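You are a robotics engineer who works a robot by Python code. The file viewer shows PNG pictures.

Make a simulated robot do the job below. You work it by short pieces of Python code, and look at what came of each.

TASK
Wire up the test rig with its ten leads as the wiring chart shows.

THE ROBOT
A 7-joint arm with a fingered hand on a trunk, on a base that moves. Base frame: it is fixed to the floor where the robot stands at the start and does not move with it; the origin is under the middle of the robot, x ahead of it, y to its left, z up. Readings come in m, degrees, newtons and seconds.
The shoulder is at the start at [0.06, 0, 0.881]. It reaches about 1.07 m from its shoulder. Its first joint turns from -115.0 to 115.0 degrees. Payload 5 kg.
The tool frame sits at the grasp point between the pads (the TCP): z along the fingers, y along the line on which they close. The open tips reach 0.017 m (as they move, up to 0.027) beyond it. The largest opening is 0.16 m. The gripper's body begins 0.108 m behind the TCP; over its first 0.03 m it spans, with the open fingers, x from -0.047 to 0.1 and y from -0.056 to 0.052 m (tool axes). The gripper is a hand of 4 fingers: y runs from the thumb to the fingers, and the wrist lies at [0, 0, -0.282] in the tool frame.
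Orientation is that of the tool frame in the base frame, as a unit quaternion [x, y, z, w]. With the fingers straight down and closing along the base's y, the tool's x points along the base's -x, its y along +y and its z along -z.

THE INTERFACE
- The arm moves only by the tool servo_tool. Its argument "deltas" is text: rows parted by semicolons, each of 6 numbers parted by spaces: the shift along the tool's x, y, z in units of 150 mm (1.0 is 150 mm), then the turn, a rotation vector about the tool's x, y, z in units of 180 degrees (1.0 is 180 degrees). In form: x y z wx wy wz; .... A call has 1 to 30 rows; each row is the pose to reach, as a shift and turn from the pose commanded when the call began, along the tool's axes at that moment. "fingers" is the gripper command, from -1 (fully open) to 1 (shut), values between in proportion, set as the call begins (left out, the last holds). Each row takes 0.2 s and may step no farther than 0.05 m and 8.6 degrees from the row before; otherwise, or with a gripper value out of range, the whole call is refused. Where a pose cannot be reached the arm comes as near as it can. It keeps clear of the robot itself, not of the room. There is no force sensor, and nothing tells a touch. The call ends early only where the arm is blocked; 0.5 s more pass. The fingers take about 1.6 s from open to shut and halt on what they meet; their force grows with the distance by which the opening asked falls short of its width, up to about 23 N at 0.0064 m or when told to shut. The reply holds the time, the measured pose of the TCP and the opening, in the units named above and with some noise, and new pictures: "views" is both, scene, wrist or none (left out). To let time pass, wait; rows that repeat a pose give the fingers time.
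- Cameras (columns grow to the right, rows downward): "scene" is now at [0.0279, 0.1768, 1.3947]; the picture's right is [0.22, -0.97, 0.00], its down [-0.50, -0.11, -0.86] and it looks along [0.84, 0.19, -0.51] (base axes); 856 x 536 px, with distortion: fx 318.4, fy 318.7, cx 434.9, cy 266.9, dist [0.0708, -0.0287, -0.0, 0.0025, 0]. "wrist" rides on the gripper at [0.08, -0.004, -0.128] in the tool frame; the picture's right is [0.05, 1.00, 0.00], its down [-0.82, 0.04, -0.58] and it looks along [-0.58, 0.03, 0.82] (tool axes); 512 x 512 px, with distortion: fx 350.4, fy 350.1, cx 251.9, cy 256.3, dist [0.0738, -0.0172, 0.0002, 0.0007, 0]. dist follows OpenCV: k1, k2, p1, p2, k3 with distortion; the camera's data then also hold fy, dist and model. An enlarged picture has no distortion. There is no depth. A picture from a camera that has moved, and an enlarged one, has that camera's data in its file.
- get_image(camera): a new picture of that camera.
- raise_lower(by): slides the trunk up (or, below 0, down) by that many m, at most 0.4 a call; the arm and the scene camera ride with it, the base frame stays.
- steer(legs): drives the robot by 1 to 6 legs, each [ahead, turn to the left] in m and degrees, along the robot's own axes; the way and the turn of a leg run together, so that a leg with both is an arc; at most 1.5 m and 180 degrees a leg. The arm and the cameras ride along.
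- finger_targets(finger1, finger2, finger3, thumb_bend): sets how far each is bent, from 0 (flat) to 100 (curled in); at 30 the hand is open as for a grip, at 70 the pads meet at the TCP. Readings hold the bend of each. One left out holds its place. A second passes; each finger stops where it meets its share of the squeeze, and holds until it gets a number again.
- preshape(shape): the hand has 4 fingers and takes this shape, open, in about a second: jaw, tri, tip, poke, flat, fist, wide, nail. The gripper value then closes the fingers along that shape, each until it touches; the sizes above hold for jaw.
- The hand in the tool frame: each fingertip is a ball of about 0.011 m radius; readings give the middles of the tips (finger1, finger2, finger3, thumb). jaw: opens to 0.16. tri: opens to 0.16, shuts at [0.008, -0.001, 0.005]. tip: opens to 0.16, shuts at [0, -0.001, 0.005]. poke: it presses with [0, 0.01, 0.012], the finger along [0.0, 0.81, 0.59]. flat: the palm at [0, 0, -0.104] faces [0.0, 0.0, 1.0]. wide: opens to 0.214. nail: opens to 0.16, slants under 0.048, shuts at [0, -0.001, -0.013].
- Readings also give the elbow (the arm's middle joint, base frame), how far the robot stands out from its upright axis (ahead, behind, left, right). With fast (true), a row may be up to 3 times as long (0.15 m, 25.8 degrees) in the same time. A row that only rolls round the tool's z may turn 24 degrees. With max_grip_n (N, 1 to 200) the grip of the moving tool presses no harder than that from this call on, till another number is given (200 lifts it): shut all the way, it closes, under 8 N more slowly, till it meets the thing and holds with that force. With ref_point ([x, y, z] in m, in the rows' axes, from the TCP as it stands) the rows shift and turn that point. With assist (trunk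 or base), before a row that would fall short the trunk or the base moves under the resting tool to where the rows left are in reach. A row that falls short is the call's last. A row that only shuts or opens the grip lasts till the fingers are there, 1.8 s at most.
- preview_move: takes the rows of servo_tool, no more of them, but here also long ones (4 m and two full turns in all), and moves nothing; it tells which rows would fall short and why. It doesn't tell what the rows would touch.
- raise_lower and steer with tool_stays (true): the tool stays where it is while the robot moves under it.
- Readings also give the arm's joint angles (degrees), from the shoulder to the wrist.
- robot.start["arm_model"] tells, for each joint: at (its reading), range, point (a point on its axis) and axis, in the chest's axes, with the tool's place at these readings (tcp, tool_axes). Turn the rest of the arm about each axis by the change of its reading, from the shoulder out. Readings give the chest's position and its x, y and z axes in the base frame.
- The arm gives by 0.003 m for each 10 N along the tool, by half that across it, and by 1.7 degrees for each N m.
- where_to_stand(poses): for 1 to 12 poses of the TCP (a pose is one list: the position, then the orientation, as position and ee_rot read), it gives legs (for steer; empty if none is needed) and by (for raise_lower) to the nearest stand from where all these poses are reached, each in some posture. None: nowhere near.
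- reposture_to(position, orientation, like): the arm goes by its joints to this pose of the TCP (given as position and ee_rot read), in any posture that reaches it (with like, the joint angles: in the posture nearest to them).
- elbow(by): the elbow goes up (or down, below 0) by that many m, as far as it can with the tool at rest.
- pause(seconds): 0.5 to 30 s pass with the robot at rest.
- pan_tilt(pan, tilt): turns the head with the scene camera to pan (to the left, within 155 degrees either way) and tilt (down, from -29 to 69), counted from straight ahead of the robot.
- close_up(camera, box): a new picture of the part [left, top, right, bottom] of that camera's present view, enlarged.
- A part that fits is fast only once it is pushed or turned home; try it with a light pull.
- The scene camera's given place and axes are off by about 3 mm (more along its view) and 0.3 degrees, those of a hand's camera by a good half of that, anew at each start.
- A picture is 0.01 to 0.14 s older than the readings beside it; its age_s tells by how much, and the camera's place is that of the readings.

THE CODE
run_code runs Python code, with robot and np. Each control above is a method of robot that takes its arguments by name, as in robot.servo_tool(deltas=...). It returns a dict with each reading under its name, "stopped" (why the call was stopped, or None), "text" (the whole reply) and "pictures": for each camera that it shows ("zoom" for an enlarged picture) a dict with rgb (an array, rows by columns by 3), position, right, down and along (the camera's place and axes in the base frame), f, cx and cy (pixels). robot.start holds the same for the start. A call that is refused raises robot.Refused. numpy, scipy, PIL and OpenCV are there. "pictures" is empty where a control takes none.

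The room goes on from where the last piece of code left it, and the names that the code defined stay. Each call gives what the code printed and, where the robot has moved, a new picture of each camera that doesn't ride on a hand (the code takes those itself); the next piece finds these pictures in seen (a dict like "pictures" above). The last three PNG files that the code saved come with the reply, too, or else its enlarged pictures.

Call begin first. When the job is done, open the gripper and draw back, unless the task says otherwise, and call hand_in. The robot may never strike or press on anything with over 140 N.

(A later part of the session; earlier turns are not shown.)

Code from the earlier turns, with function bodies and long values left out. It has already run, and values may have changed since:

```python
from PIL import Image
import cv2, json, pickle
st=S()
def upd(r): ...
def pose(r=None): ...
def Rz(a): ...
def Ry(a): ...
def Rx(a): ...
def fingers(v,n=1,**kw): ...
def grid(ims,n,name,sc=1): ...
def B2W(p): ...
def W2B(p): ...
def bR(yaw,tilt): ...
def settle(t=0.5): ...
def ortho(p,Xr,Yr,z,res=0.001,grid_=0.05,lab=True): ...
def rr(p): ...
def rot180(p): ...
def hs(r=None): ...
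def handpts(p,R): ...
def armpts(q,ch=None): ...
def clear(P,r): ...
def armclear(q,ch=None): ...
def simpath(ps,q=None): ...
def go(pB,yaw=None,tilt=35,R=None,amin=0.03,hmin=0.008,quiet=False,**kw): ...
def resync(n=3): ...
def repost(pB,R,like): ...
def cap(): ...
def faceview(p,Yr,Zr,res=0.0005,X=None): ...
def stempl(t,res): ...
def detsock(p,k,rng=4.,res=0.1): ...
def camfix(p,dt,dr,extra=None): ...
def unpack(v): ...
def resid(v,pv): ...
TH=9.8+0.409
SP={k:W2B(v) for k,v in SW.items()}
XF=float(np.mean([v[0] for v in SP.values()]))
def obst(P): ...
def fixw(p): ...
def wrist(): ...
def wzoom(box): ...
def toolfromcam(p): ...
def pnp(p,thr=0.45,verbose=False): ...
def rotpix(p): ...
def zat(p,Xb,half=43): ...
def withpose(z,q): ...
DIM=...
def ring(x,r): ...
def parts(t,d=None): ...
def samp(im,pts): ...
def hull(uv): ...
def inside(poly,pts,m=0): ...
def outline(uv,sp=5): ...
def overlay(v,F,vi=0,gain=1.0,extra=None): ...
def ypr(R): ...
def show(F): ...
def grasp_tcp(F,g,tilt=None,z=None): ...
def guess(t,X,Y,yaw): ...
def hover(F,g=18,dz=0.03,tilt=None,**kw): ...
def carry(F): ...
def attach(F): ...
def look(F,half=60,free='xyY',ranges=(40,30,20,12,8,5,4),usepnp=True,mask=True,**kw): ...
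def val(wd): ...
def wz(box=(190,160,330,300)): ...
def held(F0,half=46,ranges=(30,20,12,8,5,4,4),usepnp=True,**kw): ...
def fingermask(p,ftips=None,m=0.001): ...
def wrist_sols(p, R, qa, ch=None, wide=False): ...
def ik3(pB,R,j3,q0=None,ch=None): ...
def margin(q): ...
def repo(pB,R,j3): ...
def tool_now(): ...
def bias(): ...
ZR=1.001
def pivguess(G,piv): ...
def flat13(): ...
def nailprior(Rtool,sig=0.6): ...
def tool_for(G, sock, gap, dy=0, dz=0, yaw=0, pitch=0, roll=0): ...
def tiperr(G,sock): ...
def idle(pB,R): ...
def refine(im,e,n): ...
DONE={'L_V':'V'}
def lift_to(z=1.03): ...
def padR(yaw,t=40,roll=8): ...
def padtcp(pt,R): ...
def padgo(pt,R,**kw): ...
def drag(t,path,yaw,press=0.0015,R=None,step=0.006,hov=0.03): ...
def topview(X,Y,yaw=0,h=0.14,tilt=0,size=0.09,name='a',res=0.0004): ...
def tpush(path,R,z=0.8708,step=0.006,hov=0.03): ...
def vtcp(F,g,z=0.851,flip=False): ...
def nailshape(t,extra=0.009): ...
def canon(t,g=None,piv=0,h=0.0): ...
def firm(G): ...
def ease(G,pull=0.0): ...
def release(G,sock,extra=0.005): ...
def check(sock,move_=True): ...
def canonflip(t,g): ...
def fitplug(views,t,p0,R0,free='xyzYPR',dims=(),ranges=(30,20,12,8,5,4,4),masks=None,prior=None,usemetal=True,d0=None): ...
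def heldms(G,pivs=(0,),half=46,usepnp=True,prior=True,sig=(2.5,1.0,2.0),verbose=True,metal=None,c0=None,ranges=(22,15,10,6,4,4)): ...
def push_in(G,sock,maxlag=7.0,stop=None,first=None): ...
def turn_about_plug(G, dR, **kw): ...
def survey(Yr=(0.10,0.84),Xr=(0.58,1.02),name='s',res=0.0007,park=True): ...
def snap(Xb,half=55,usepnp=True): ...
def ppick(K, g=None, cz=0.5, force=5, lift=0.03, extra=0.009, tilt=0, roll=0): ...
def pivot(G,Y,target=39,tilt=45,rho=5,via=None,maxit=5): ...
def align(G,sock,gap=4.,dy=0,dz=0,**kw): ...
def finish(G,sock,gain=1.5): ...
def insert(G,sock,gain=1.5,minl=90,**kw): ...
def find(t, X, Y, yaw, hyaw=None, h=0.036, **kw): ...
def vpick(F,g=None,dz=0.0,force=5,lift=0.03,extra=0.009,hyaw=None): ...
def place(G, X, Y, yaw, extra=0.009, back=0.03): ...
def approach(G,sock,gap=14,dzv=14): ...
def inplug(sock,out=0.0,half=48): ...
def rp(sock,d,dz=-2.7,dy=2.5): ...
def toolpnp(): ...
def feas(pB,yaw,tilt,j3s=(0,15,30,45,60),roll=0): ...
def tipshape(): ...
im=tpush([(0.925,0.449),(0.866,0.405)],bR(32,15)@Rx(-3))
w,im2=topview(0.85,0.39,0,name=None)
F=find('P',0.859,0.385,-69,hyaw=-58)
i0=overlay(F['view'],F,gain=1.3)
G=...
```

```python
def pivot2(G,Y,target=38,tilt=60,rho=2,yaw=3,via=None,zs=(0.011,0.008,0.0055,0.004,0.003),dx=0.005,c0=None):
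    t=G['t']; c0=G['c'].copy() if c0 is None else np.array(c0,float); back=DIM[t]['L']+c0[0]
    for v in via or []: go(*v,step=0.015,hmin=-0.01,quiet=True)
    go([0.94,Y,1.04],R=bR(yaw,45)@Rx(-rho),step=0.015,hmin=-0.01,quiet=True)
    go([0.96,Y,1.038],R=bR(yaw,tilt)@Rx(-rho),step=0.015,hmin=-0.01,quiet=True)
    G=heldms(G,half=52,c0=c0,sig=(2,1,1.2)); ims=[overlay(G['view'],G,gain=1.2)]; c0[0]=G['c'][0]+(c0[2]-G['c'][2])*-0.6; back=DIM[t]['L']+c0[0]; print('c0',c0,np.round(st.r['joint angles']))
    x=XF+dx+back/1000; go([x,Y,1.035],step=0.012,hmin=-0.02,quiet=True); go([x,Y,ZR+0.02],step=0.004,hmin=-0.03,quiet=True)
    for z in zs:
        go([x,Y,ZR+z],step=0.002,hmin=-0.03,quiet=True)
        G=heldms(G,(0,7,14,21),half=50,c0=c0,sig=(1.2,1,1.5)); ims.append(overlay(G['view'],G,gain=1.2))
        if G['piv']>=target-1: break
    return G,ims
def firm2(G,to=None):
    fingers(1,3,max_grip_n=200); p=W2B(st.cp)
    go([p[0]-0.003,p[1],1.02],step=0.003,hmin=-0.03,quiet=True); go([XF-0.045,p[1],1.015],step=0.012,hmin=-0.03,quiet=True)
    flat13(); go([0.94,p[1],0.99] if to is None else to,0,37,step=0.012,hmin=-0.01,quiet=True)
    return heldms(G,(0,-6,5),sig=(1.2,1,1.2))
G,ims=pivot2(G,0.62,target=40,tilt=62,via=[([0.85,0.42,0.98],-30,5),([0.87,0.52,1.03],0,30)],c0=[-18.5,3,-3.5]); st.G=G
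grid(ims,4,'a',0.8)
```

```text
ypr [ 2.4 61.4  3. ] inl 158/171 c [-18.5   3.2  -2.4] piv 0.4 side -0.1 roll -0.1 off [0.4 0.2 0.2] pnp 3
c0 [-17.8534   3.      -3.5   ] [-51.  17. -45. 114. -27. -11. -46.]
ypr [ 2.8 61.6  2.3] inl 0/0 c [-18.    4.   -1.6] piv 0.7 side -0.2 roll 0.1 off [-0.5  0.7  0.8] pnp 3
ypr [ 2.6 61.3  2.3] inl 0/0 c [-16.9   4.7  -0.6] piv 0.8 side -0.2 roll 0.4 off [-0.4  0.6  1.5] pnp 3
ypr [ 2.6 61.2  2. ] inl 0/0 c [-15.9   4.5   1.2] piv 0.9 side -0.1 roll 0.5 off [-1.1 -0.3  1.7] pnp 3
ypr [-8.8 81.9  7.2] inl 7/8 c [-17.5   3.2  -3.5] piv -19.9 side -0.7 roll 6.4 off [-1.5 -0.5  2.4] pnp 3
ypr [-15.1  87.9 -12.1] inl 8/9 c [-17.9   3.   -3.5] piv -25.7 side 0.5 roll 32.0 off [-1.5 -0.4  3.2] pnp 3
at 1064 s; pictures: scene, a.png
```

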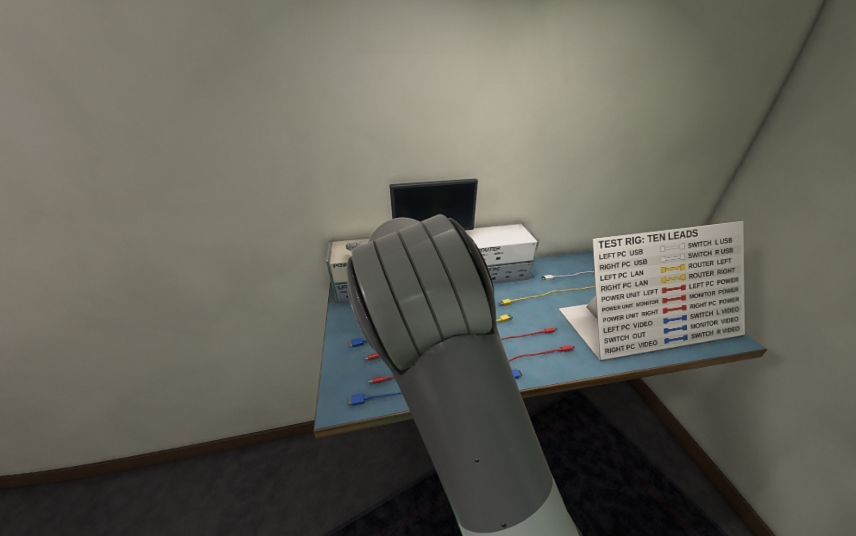

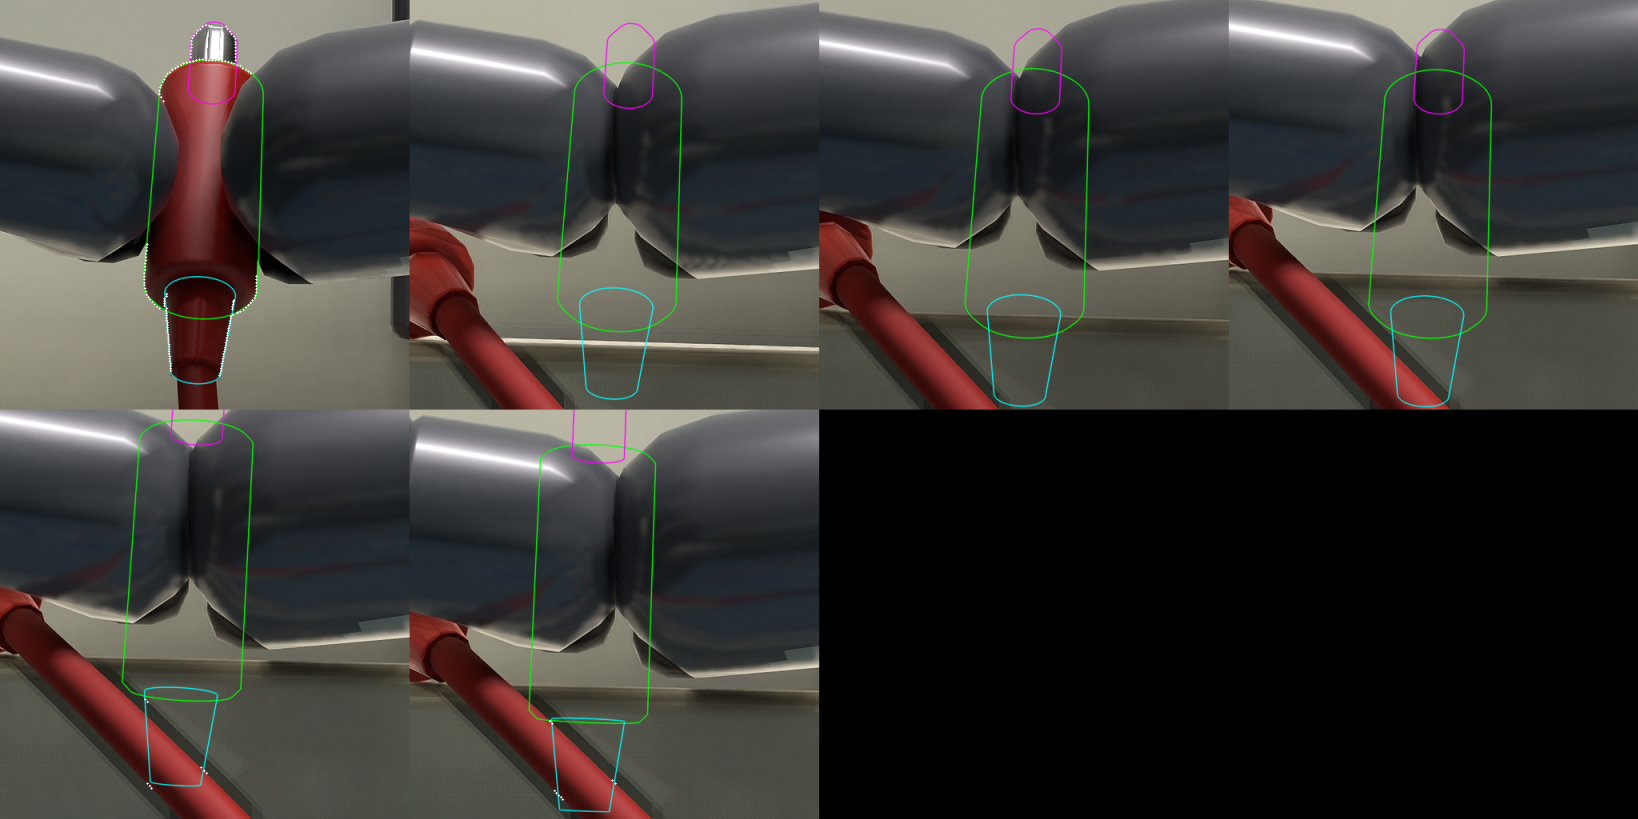

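```python
w=wrist(); hs(); print(W2B(st.cp),W2B(pose()[0]))
z=rot180(zat(w,W2B(st.cp)+[0,0.01,0],110))
grid([np.clip(z['rgb']*1.3,0,255).astype(np.uint8),np.clip(rr(w)*1.3,0,255).astype(np.uint8)],2,'a')
```

```text
w 0.0 bend [21.0, 76.0, 23.0, 86.0] [[0.0305, 0.1021, 0.0004], [-0.0004, 0.0053, -0.0142], [-0.0304, 0.1, 0.0023], [-0.0003, -0.013, -0.0151]]
[1.0078 0.62   1.004 ] [1.0047 0.6189 1.0064]
at 1064 s; pictures: a.png
```

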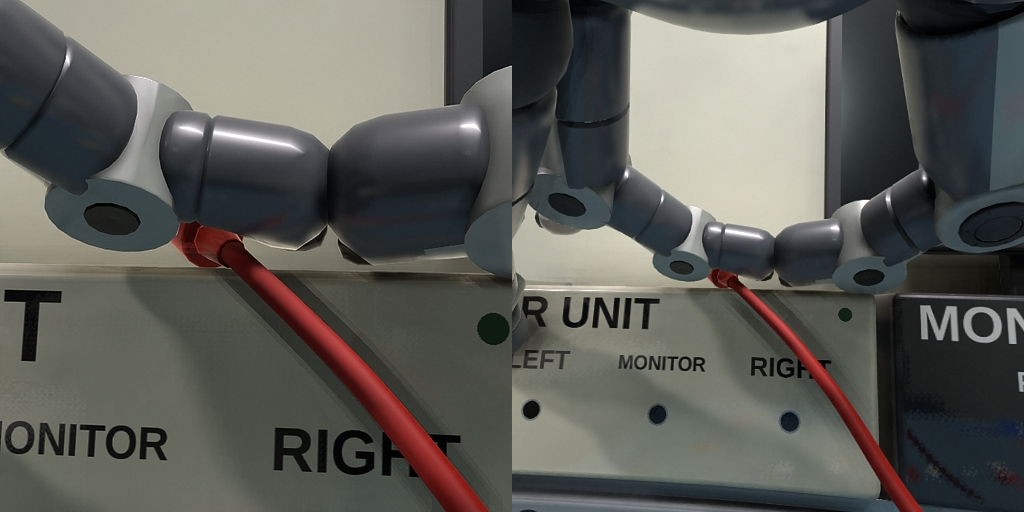

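```python
p=W2B(st.cp)
go(p+[-0.002,0,0.012],step=0.002,hmin=-0.03,quiet=True); i0=rr(wrist())
go(p+[-0.010,0,0.04],step=0.006,hmin=-0.03,quiet=True)
nailshape('P',0.02); flat13()
go([0.99,0.635,1.05],0,36,step=0.01,hmin=-0.01); settle(); w=wrist()
im=ortho(w,(0.96,1.06),(0.59,0.69),ZR+0.006,0.0002,0.01)
grid([i0,rr(w),cv2.resize(im,(512,512))],3,'a')
```

```text
at [0.9905 0.6356 1.0518] q [ -3.  24.  13.  82. -32.  48. -78.] arm ('mon', 0.191) err [0.5 0.6 1.8]
at 1071 s; pictures: scene, a.png
```

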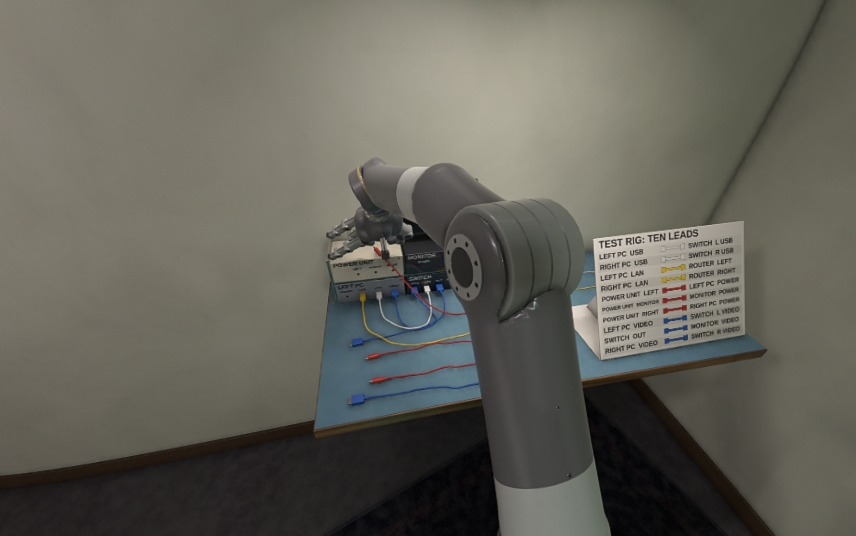

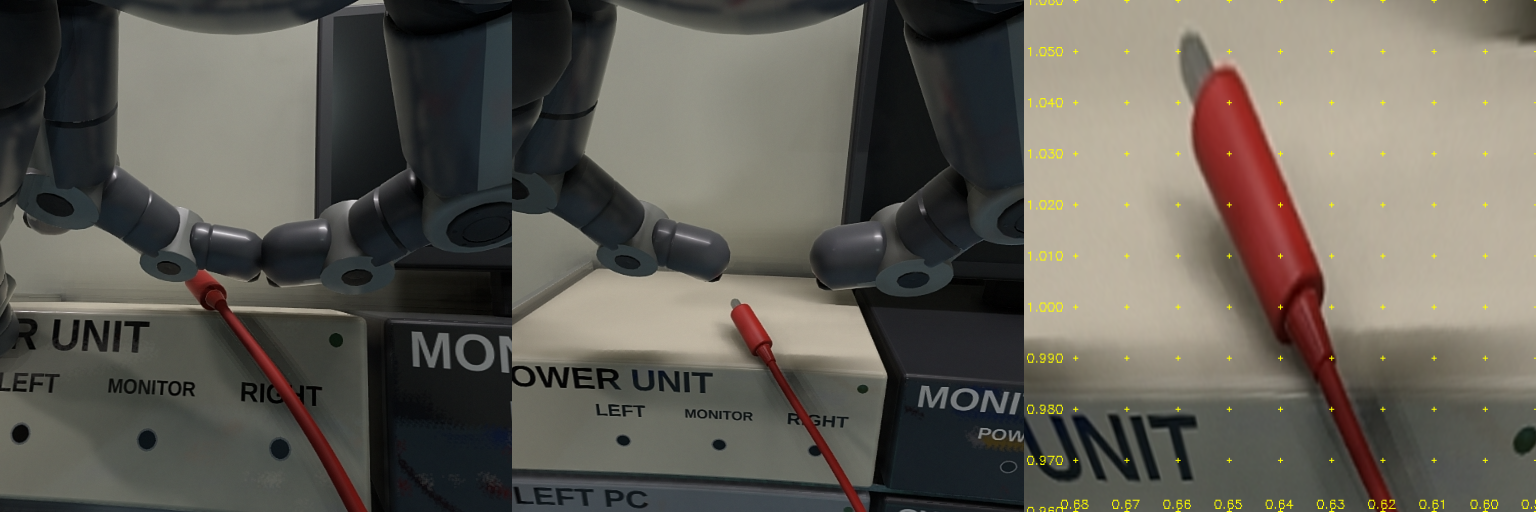

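```python
Xc=np.array([1.012,0.644,1.011]); V=[snap(Xc,48)]
go([0.995,0.635,1.055],25,20,step=0.01,hmin=-0.01,quiet=True); V.append(snap(Xc,48))
go([0.995,0.638,1.04],30,45,step=0.01,hmin=-0.01,quiet=True); V.append(snap(Xc,48))
best=None
for pit in (0,15):
    R0=Rz(TH+30)@Ry(-pit); p0=B2W([1.000,0.637,1.007])+R0[:,0]*0.0273
    try: K=fitplug(V,'P',p0,R0,free='xyzYP',ranges=(50,35,25,15,10,6,4,4),masks=[v['mask'] for v in V],usemetal=False); show(K)
    except Exception as e: print(e); continue
    if best is None or K['inl']>best['inl']: best=K
K=best; print('rear',W2B(K['p']-K['R'][:,0]*0.0273),[v['raw'].keys() for v in V][:0])
grid([overlay(v,K,i,1.2) for i,v in enumerate(V)],3,'a')
```

```text
P front [1.0224 0.6517 1.0158] yaw,pitchup,roll [33.6 19.2  0. ] med 0.59 inl 560/663
P front [1.0224 0.6517 1.0158] yaw,pitchup,roll [33.6 19.2  0. ] med 0.59 inl 560/663
rear [1.0009 0.6375 1.0068] []
at 1076 s; pictures: scene, a.png
```

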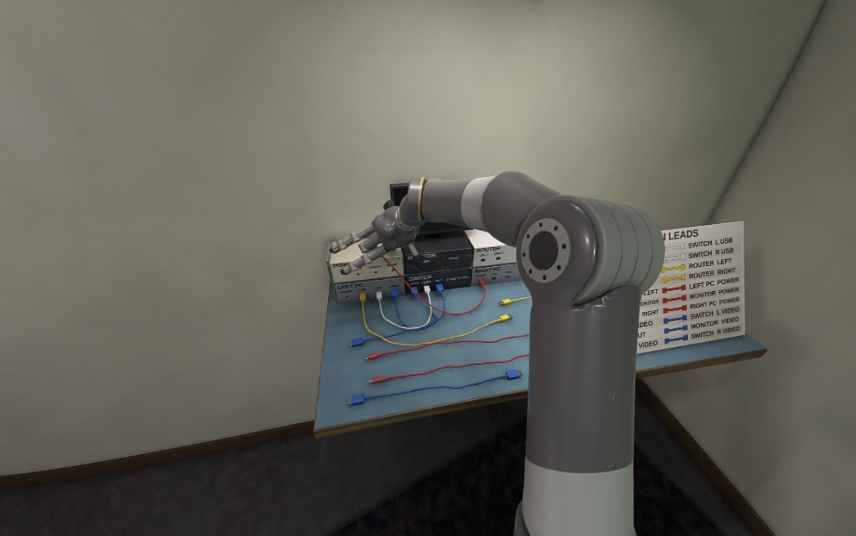

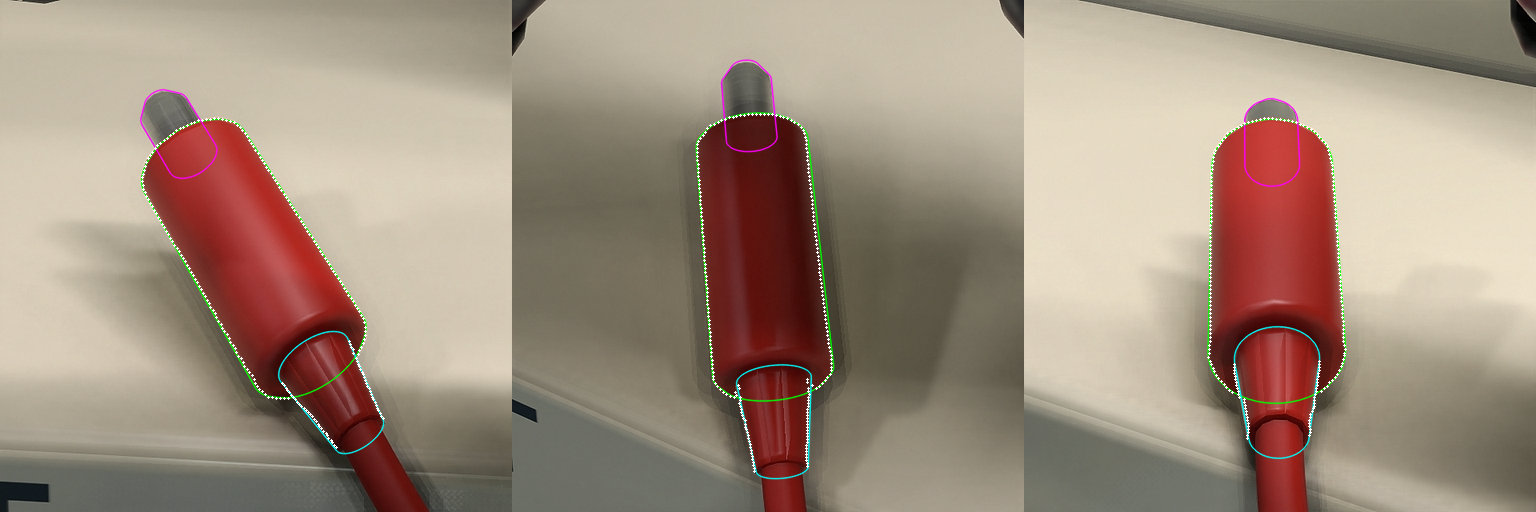

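```python
def relpose(K,usepnp=True):
    settle(); w=wrist(); q,n,x=pnp(w) if usepnp else (w,0,0); t,R=toolfromcam(q); return K['R'].T@(t-K['p'])*1000,n,q
a=Rz(-TH)@K['R'][:,0]; yaw=np.degrees(np.arctan2(a[1],a[0])); R=bR(yaw,55)
ct=np.array([-22.0,2.0,-2.4]); p=W2B(K['p']+K['R']@ct/1000); print(p)
fingers(val(0.022),max_grip_n=200)
go(p+[0,0,0.02],R=R,hmin=-0.03,step=0.01); b=bias(); print(b*1000)
go(p-b*0.7+[0,0,0.006],hmin=-0.03,step=0.004,quiet=True); b=bias(); print(b*1000)
go(p-b*0.7,hmin=-0.03,step=0.002,quiet=True); print(bias()*1000)
H=attach(K); H['piv']=36; H=heldms(H,half=52,prior=False,sig=(3,3,3),metal=False)
grid([overlay(H['view'],H,gain=1.2),rr(H['w'])],2,'a')
```

```text
[1.0046 0.6423 1.0063]
at [1.0041 0.6427 1.0265] q [  37.   32.   51.   95.    8.   18. -140.] arm ('mon', 0.178) err [-0.5  0.4  0.2]
[-0.606   0.0617 -0.4893]
[-0.8338  0.0056 -0.0475]
[-0.8972  0.6475 -0.31  ]
ypr [33.6 19.2  0. ] inl 154/154 c [-22.4   2.6  -2. ] piv 35.6 side -0.1 roll 0.1 off [-0.1  1.   0.1] pnp 4
at 1083 s; pictures: scene, a.png
```

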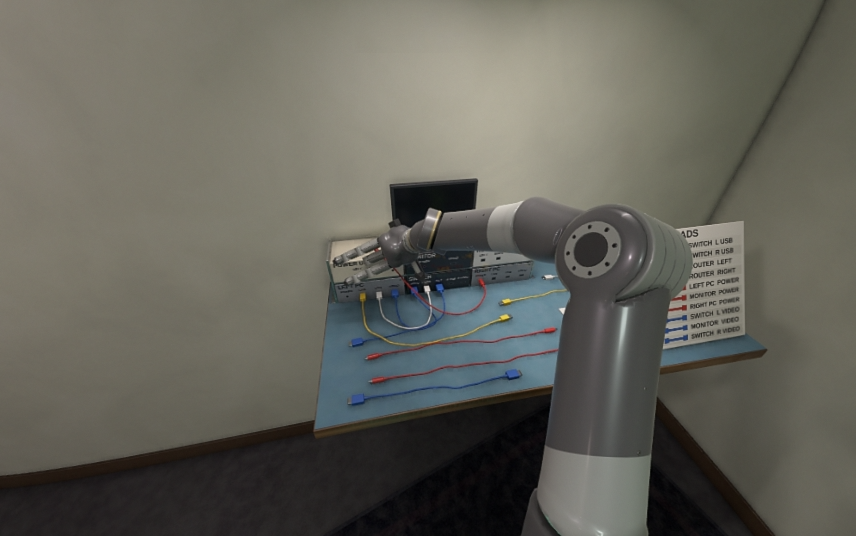

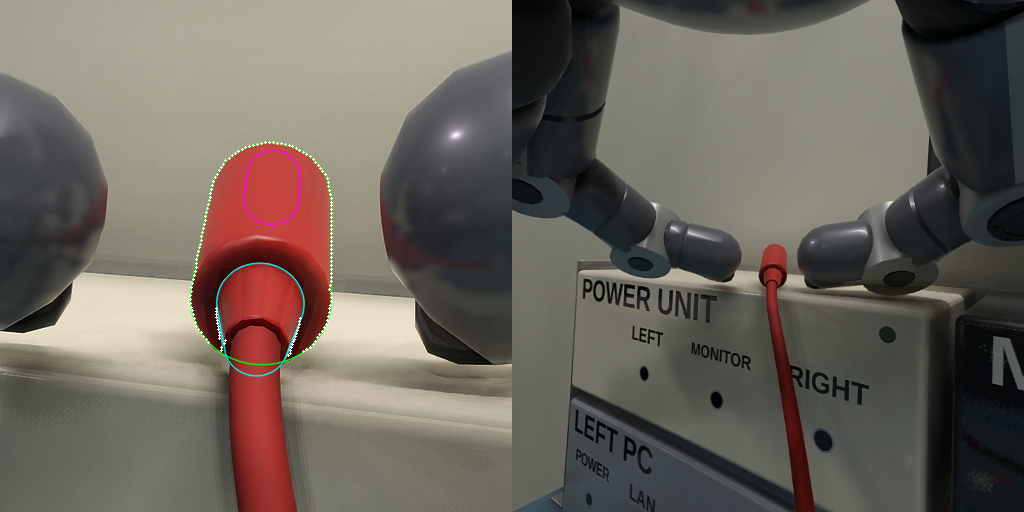

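```python
p1=W2B(st.cp)-[0,0,0.0005]; go(p1,hmin=-0.03,quiet=True)
fingers(1,3,max_grip_n=5); hs()
G=heldms(H,(0,-4),half=46,sig=(1.5,1.5,1.5)); ims=[overlay(G['view'],G,gain=1.2)]
if st.r['gripper_width']>0.002 and G['inl']>45:
    fingers(1,3,max_grip_n=200); hs()
    go(p1+[0,0,0.006],step=0.002,hmin=-0.03,quiet=True)
    G=heldms(G,(0,-4),half=46,sig=(1.5,1.5,1.5)); ims.append(overlay(G['view'],G,gain=1.2))
grid(ims+[rr(G['w'])],3,'a')
```

```text
w 0.0043 bend [19.0, 74.0, 18.0, 59.0] [[0.0303, 0.1042, 0.0002], [-0.0001, 0.011, -0.0118], [-0.0295, 0.1063, -0.0001], [0.0001, -0.0161, -0.0137]]
ypr [33.6 19.4  0. ] inl 68/70 c [-22.9   2.7  -1.9] piv 35.4 side -0.1 roll 0.0 off [-0.3  1.   0.5] pnp 4
w 0.0019 bend [25.0, 74.0, 25.0, 86.0] [[0.0299, 0.0978, 0.0037], [0.0004, 0.0115, -0.0103], [-0.0305, 0.097, 0.0031], [0.0003, -0.0154, -0.0139]]
ypr [34.1 19.5  0. ] inl 61/63 c [-23.1   2.9  -1.4] piv 35.2 side 0.5 roll -0.2 off [-0.4  0.6 -0.1] pnp 3
at 1088 s; pictures: scene, a.png
```

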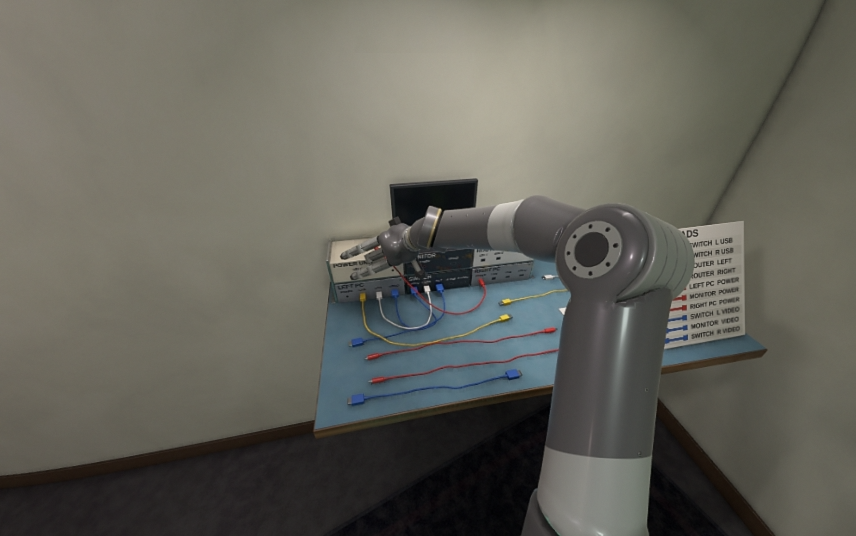

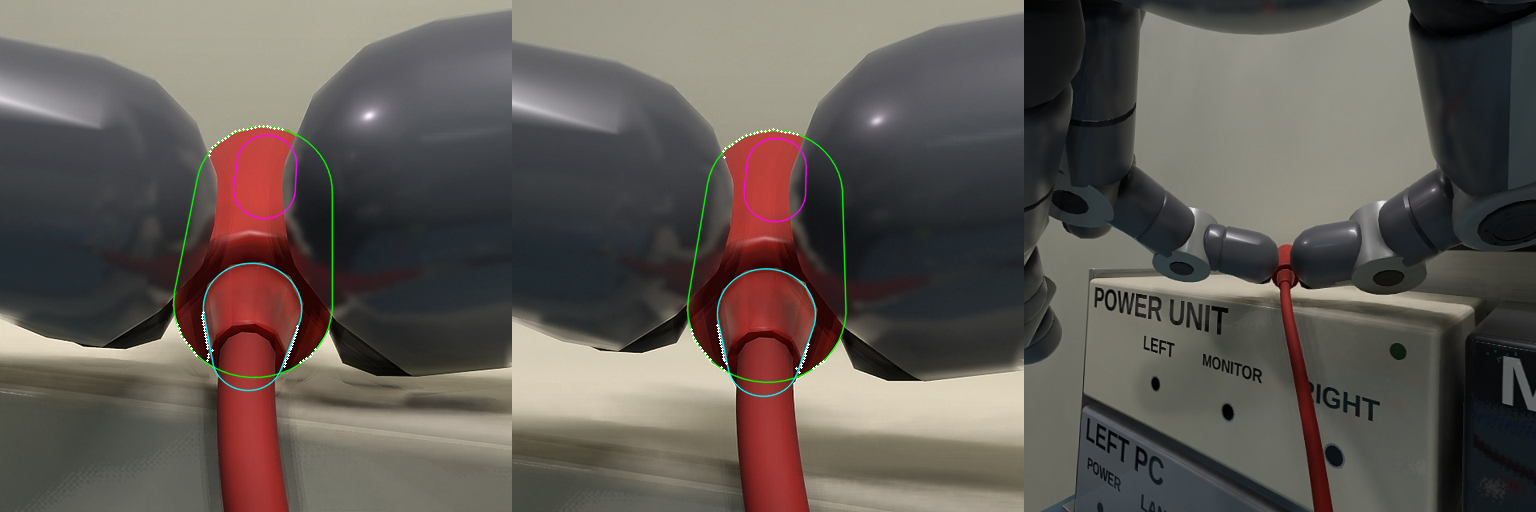

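```python
go([0.995,0.638,1.025],step=0.005,hmin=-0.03,quiet=True); go([0.95,0.625,1.02],20,45,step=0.01,hmin=-0.02,quiet=True)
flat13(); hs(); go([0.935,0.61,0.985],0,36,step=0.01,hmin=-0.01,quiet=True)
G=heldms(G,(0,-4),sig=(1,1,1))
sock='PU_R'; G=approach(G,sock); st.G=G
if G['inl']>50 and np.abs(tiperr(G,sock)[1:]).max()<3:
    G=align(G,sock); G=push_in(G,sock); st.G=G; hs()
grid([overlay(G['view'],G,gain=1.2),rr(G['w'])],2,'a')
```

```text
w 0.1324 bend [0.0, 74.0, 1.0, 59.0] [[0.0302, 0.1284, -0.0184], [0.0004, 0.0115, -0.0103], [-0.0295, 0.1262, -0.0158], [0.0007, -0.0158, -0.0127]]
ypr [1.2 1.8 0.1] inl 64/65 c [-23.3   3.   -1.1] piv 34.2 side 1.0 roll -0.2 off [-0.3  0.1 -0.3] pnp 4
finger3 to face -4.9 mm, finger1 over bench 87.0 mm
ypr [-0.   0.5  0.3] inl 65/66 c [-23.6   3.   -0.9] piv 33.8 side 1.0 roll -0.2 off [-0.2  0.6 -0.9] pnp 3
tip [-13.978    0.5962  -0.7451] q [-11.  22.   0.  98. -24.  32. -74.]
ypr [ 0.  -0.1  0.2] inl 65/66 c [-23.7   3.   -0.9] piv 33.8 side 1.1 roll -0.2 off [-0.   0.5 -0. ] pnp 3
  tip [-3.7   0.11  0.5 ]
ypr [ 0.  -0.1  0.2] inl 65/66 c [-23.7   3.   -0.9] piv 33.8 side 1.1 roll -0.2 off [-0.   0.6  0.4] pnp 3
  tip [-3.71  0.12  0.5 ]
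ypr [ 0.1 -0.   0.3] inl 65/66 c [-23.7   3.   -0.9] piv 33.8 side 1.1 roll -0.2 off [ 0.1  0.7 -0.6] pnp 4
  tip [-3.61  0.14 -0.77]
  cmd 0.5 tip [ 0.1 -0.2 -0.3] ypr [ 0.  -0.   0.2] c [-23.8   3.   -0.9] piv 33.7 inl 65/66 off [-0.4  0.4  0. ]
  cmd 2.5 tip [ 2.5  0.  -0.4] ypr [0.7 0.5 0.3] c [-23.8   3.1  -0.8] piv 33.2 inl 64/66 off [-0.   0.3 -0.4]
  cmd 4.5 tip [ 3.8  0.1 -0.3] ypr [0.8 0.4 0.3] c [-23.8   3.1  -0.8] piv 33.3 inl 64/66 off [-0.7  0.3 -0.3]
  cmd 6.5 tip [ 5.2  0.1 -0.4] ypr [0.9 0.5 0.3] c [-23.8   3.1  -0.8] piv 33.3 inl 63/65 off [-1.3  0.3 -0.3]
  cmd 8.5 tip [ 6.1  0.1 -0.4] ypr [0.5 0.1 0.4] c [-23.8   3.1  -0.8] piv 33.6 inl 63/66 off [-2.4  0.6 -0.1]
  cmd 10.5 tip [ 6.7  0.1 -0.4] ypr [0.7 0.2 0.5] c [-23.8   3.1  -0.8] piv 33.5 inl 65/67 off [-3.8  0.4 -0.2]
  cmd 12.5 tip [ 8.   0.1 -0.4] ypr [0.3 0.7 0.3] c [-23.8   3.1  -0.8] piv 32.9 inl 67/68 off [-4.5  0.6 -0.4]
  cmd 14.5 tip [ 8.3  0.1 -0.5] ypr [0.4 0.2 0.3] c [-23.8   3.1  -0.8] piv 33.3 inl 66/67 off [-6.2  0.6 -0.2]
home
w 0.1311 bend [0.0, 74.0, 0.0, 59.0] [[0.0297, 0.1271, -0.0168], [0.0004, 0.0115, -0.0103], [-0.0305, 0.1288, -0.0181], [0.0007, -0.0158, -0.0127]]
at 1111 s; pictures: scene, a.png
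```

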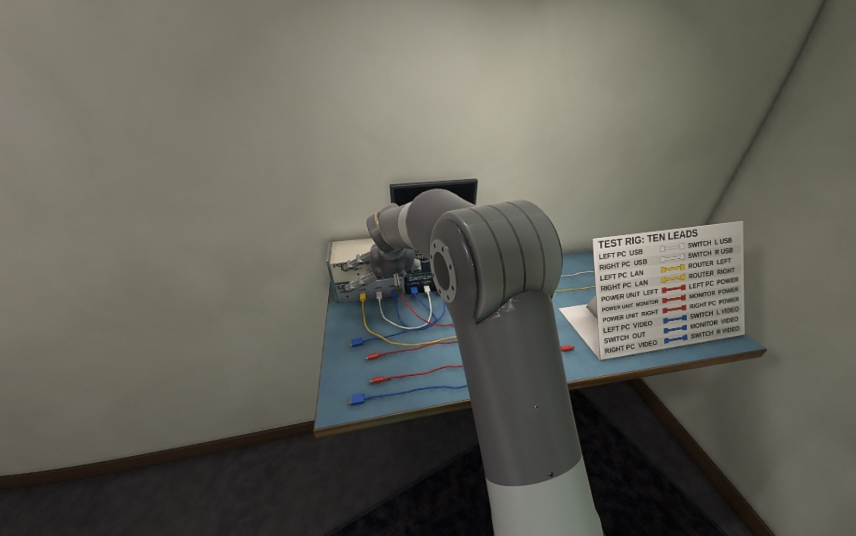

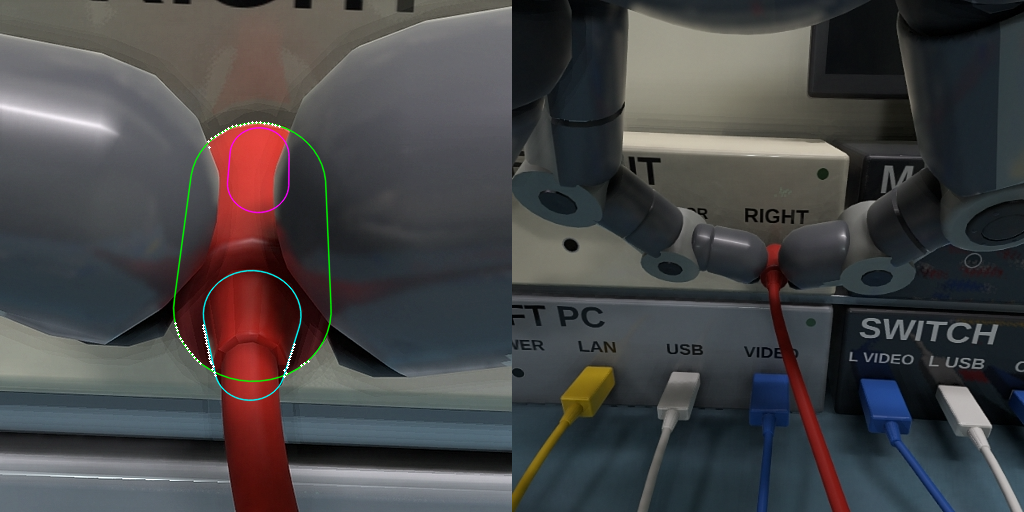

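```python
def more(G,sock,n=2,d=0.0015):
    c0=G['c'].copy()
    for i in range(n):
        go(W2B(st.cp)+[d,0,0],step=0.001,hmin=-0.03,quiet=True); G=heldms(G,verbose=False,c0=c0,sig=(0.7,0.7,0.7),ranges=(12,8,6,4,4)); print('tip',np.round(tiperr(G,sock),1),'off',np.round(G['off'],1),'c',np.round(G['c'],1),'piv %.1f'%G['piv'])
    return G
G=more(G,sock,2)
release(G,sock); go([0.925,SP[sock][1],SP[sock][2]+0.075],0,12,quiet=True,hmin=0.003); K=inplug(sock,0,50)
grid([overlay(K['view'],K,gain=1.2),K['view']['rgb'],rr(K['w'])],3,'a')
```

```text
tip [10.9  0.3 -0.5] off [-5.2  0.5  0. ] c [-23.9   3.1  -0.7] piv 34.2
tip [11.8  0.3 -0.6] off [-5.8  0.3  0. ] c [-23.9   3.1  -0.7] piv 34.4
after light pull [11.6  0.2 -0.5] [0.7 0.6 0. ]
w 0.0156 bend [0.0, 71.0, 0.0, 57.0] [[0.0303, 0.1251, -0.0152], [0.0006, 0.0193, -0.0116], [-0.0299, 0.127, -0.0168], [0.0002, -0.02, -0.0136]]
P front [0.9941 0.6082 0.9527] yaw,pitchup,roll [1.5 1.6 0. ] med 0.34 inl 154/154
PU_R front vs face mm [ 0.7 -0.1 -0.5]
at 1122 s; pictures: scene, a.png
```

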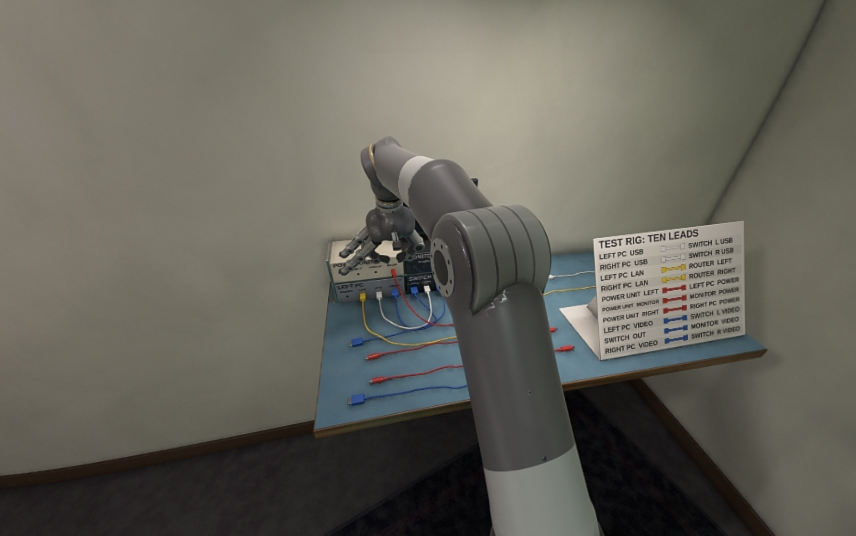

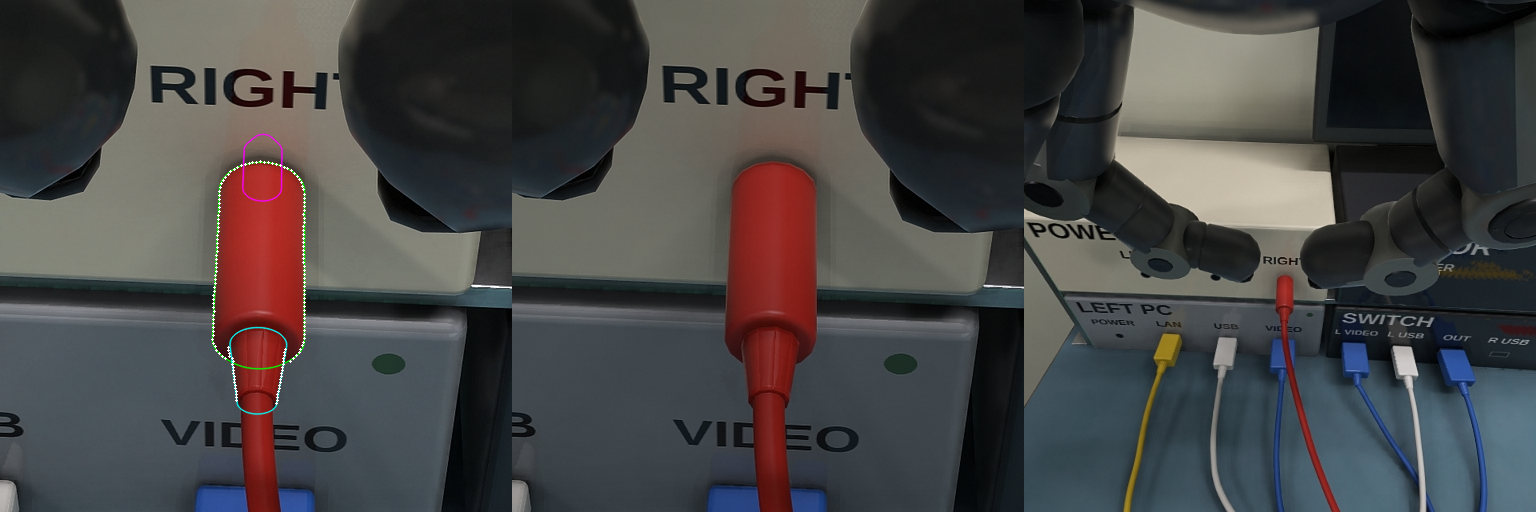

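```python
DONE['PU_R']='P'
survey(Yr=(0.0,0.84))
```

```text
q [  28.    9.  -20.   68.  -26.  108. -141.]
at 1127 s; pictures: scene, s.png
```

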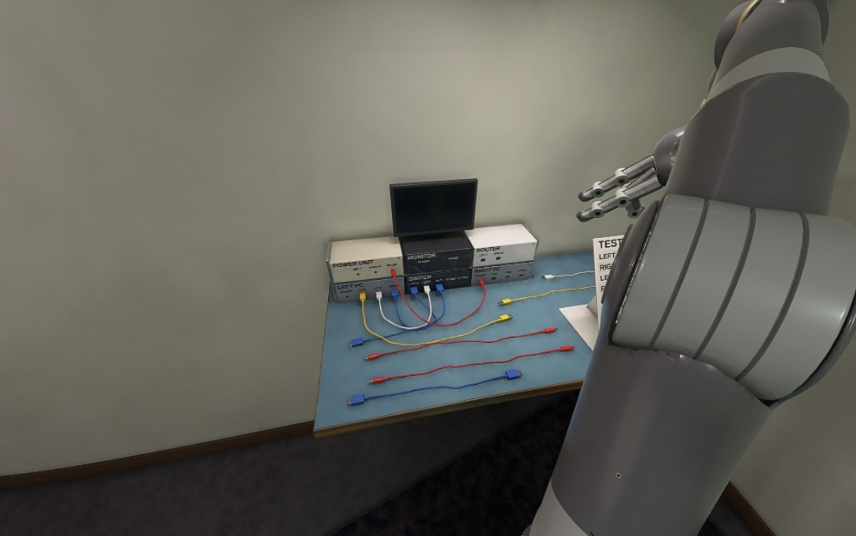

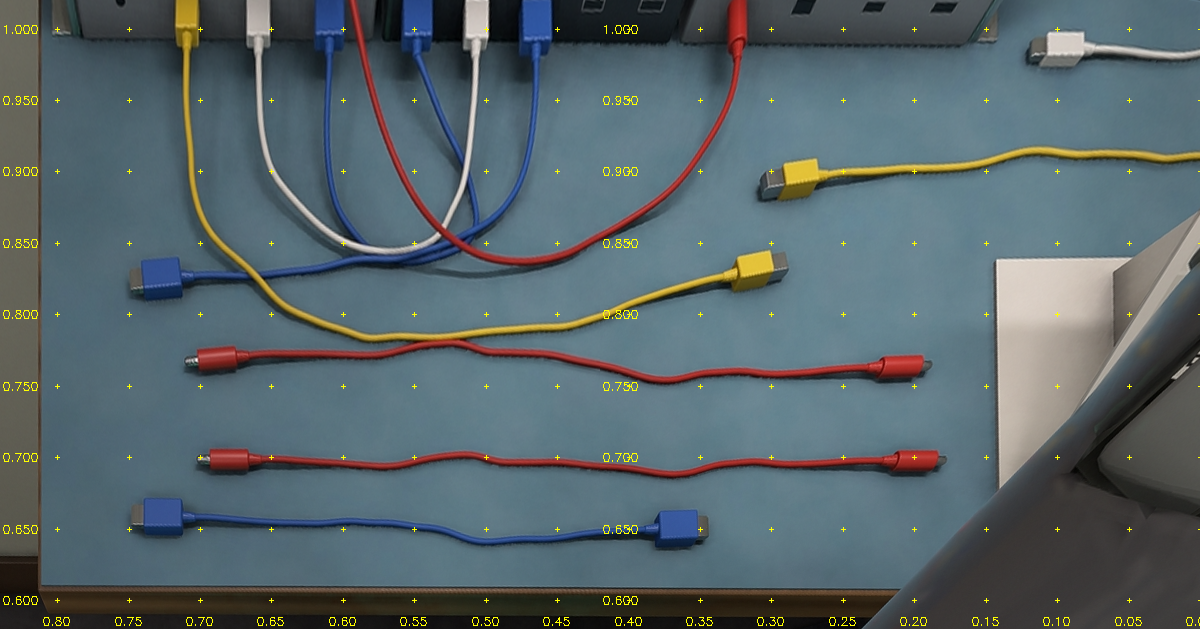

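```python
go([0.74,0.36,1.12],0,15,quiet=True); tipshape(); hs()
go([0.86,0.32,0.96],0,12,quiet=True)
yo=-(st.r['fingertips'][3][1]+0.001)
im=tpush([(0.863,0.298+yo),(0.897,0.296+yo)],bR(0,12)@Rx(-2),z=0.8695)
w,im2=topview(0.89,0.29,20,name=None)
grid([im,cv2.resize(im2,(512,512))],2,'a')
```

```text
w 0.0054 bend [0.0, 71.0, 1.0, 66.0] [[0.0303, 0.1251, -0.0152], [-0.0003, 0.0081, 0.0072], [-0.0293, 0.1247, -0.0146], [0.0, -0.0218, 0.004]]
[0.5 0.  0.6]
[-0.  -0.4 -0.1]
at 1147 s; pictures: scene, a.png
```

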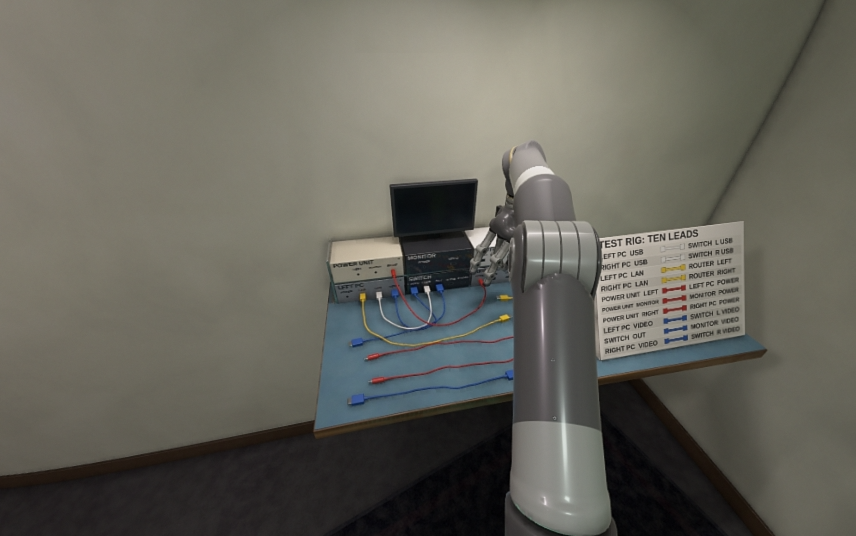

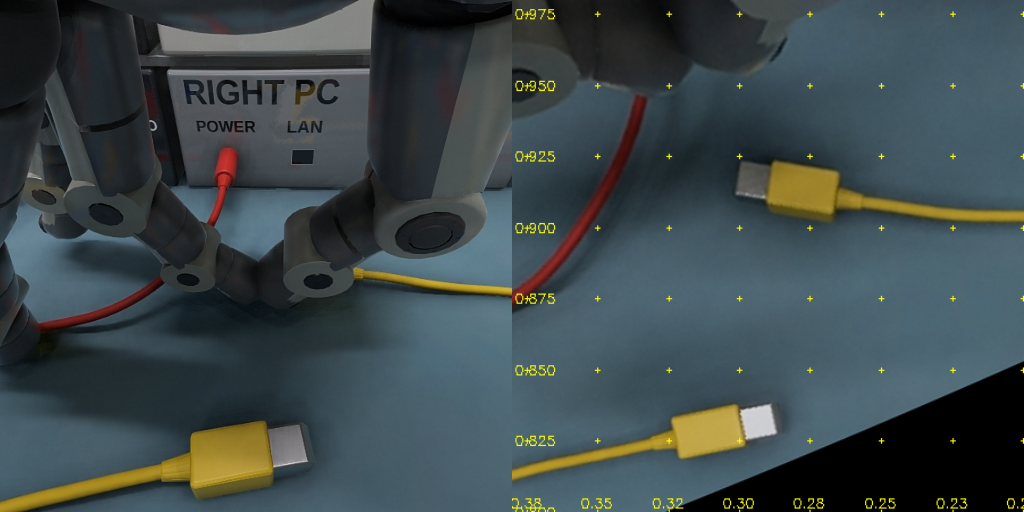

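```python
for yw in (45,50,55): feas([0.912,0.272,0.858],yw,0,j3s=(40,50,60,70,80))
for yw in (45,50,55): feas([0.912,0.272,0.858],yw,5,j3s=(40,50,60,70,80))
feas([0.90,0.29,0.98],45,0,j3s=(40,50,60,70,80))
```

```text
[0.912, 0.272, 0.858] 45 0 {'rig': 0.016, 'chart': 0.099, 'wall': 0.136} [(40, 7, 'mo', 0.079), (50, 9, 'mo', 0.08), (60, 11, 'mo', 0.081), (70, 11, 'ch', 0.075), (80, 11, 'ch', 0.068)]
[0.912, 0.272, 0.858] 50 0 {'rig': 0.016, 'chart': 0.101, 'wall': 0.135} [(40, 2, 'mo', 0.079), (50, 4, 'mo', 0.08), (60, 6, 'mo', 0.081), (70, 6, 'ch', 0.075), (80, 6, 'ch', 0.068)]
[0.912, 0.272, 0.858] 55 0 {'rig': 0.016, 'chart': 0.103, 'wall': 0.135} [(40, -3, 'mo', 0.079), (50, -1, 'mo', 0.08), (60, 1, 'mo', 0.081), (70, 1, 'ch', 0.075), (80, 1, 'ch', 0.068)]
[0.912, 0.272, 0.858] 45 5 {'rig': 0.024, 'chart': 0.092, 'wall': 0.144} [(40, 7, 'ch', 0.068), (50, 10, 'ch', 0.068), (60, 12, 'ch', 0.069), (70, 13, 'ch', 0.061), (80, 13, 'ch', 0.054)]
[0.912, 0.272, 0.858] 50 5 {'rig': 0.022, 'chart': 0.094, 'wall': 0.142} [(40, 1, 'ch', 0.068), (50, 4, 'ch', 0.068), (60, 6, 'ch', 0.068), (70, 8, 'ch', 0.06), (80, 8, 'ch', 0.053)]
[0.912, 0.272, 0.858] 55 5 {'rig': 0.019, 'chart': 0.097, 'wall': 0.138} [(40, -4, 'ch', 0.068), (50, -1, 'ch', 0.068), (60, 1, 'ch', 0.068), (70, 2, 'ch', 0.059), (80, 2, 'ch', 0.052)]
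[0.9, 0.29, 0.98] 45 0 {'rig': 0.042, 'chart': 0.071, 'wall': 0.148} [(40, -2, 'mo', 0.091), (50, 0, 'mo', 0.092), (60, 2, 'mo', 0.093), (70, 2, 'mo', 0.093), (80, 1, 'mo', 0.092)]
at 1147 s; pictures: none, as the robot has not moved
```

```python
nailshape('L'); flat13()
repo([0.89,0.30,0.97],bR(35,0),62)
F=find('L',0.913,0.277,79,hyaw=45); print(np.round(st.r['joint angles']))
i0=overlay(F['view'],F,gain=1.3)
if F['inl']>150:
    G=vpick(F,g=17.5,hyaw=50,lift=0.03); st.G=G
    grid([i0,overlay(G['view'],G,gain=1.3),rr(G['w'])],3,'a'); hs()
else: grid([i0,rr(F['w'])],2,'a')
```

```text
target [  47.   51.   62.   61.  -78.  109. -156.] 15.732143409874851 ('mon', 0.1)
path clear 0.069 0.049
at [0.8901 0.2988 0.9694] q [  47.   50.   60.   62.  -76.  107. -155.] (array([ 0.3625, -1.1933, -0.6   ]), array([-0.1499,  0.0618, -0.2866]))
L front [0.9154 0.2892 0.8572] yaw,pitchup,roll [80.4 -0.   0. ] med 0.24 inl 259/259
[  46.   58.   60.   61.  -79.  100. -162.]
bias [-0.3625 -0.1229  0.0995] at grasp off by [-0.4665 -1.086  -0.4234]
w 0.009 bend [11.0, 73.0, 15.0, 58.0] [[0.0306, 0.1125, -0.0051], [0.0001, 0.0133, -0.0122], [-0.0295, 0.1089, -0.0031], [0.0003, -0.0191, -0.0143]]
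ypr [ 53.2 -14.    8.5] inl 79/82 c [-18.9   2.2  -5.7] piv 14.1 side 3.1 roll -7.6 off [-0.9 -1.2 -0.2] pnp 0
w 0.0077 bend [11.0, 73.0, 14.0, 58.0] [[0.0306, 0.1125, -0.0051], [0.0001, 0.0133, -0.0122], [-0.03, 0.1102, -0.0039], [0.0003, -0.0188, -0.0135]]
at 1170 s; pictures: scene, a.png
```

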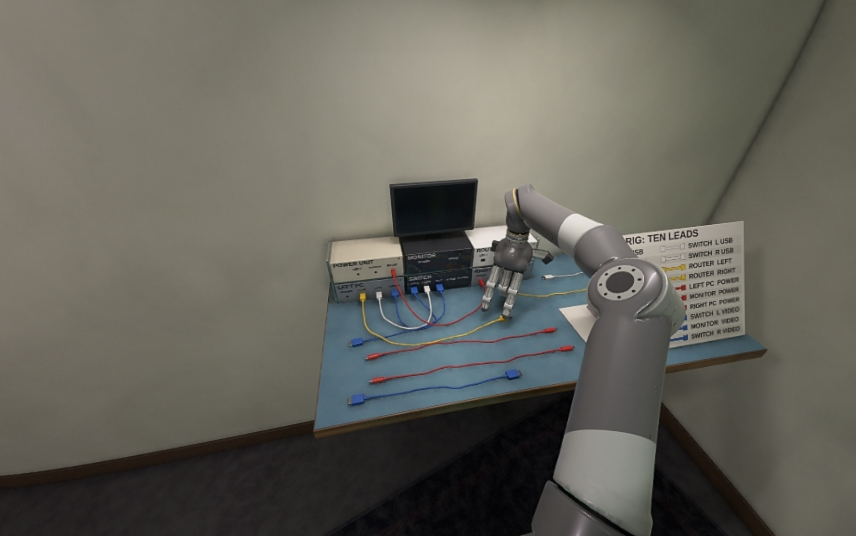

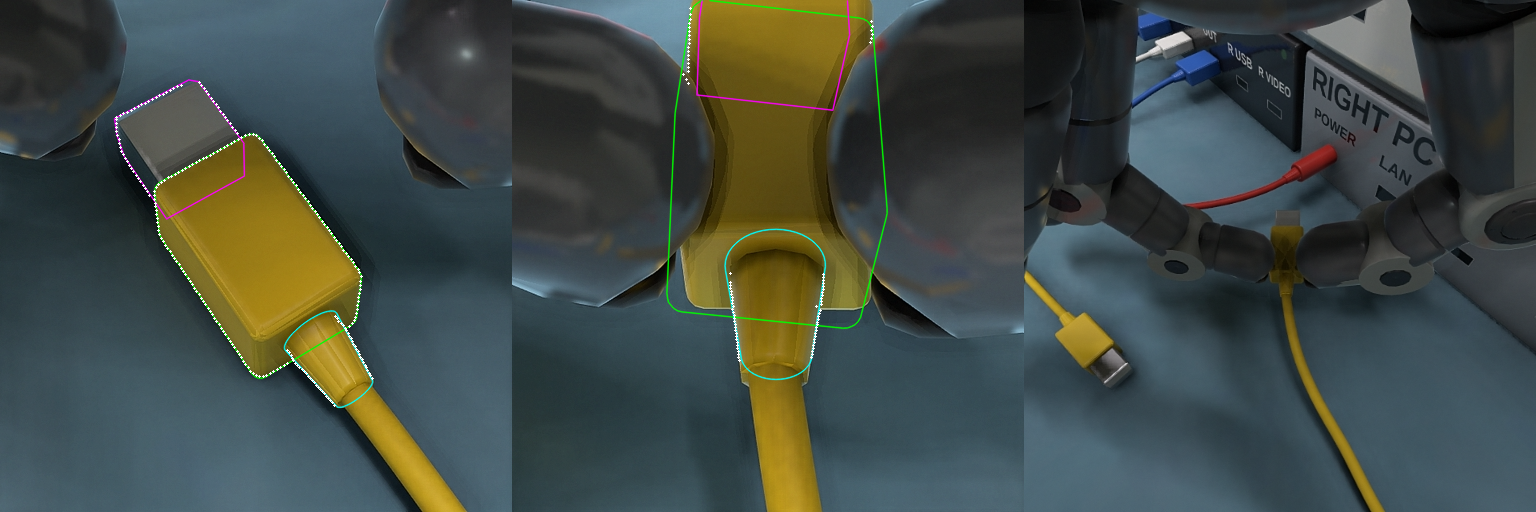

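```python
G=heldms(canon('L',21.5,0,0.5),(0,-6),half=58,usepnp=True,sig=(2.5,1.5,2.5),ranges=(30,22,15,10,6,4,4)); st.G=G
grid([overlay(G['view'],G,gain=1.4),rr(G['w'])],2,'a')
```

```text
ypr [51.2  5.7 -2.4] inl 174/181 c [-24.7   3.    3.3] piv -5.6 side 1.2 roll 2.4 off [-0.9 -2.1 -0.7] pnp 4
at 1170 s; pictures: scene, a.png
```

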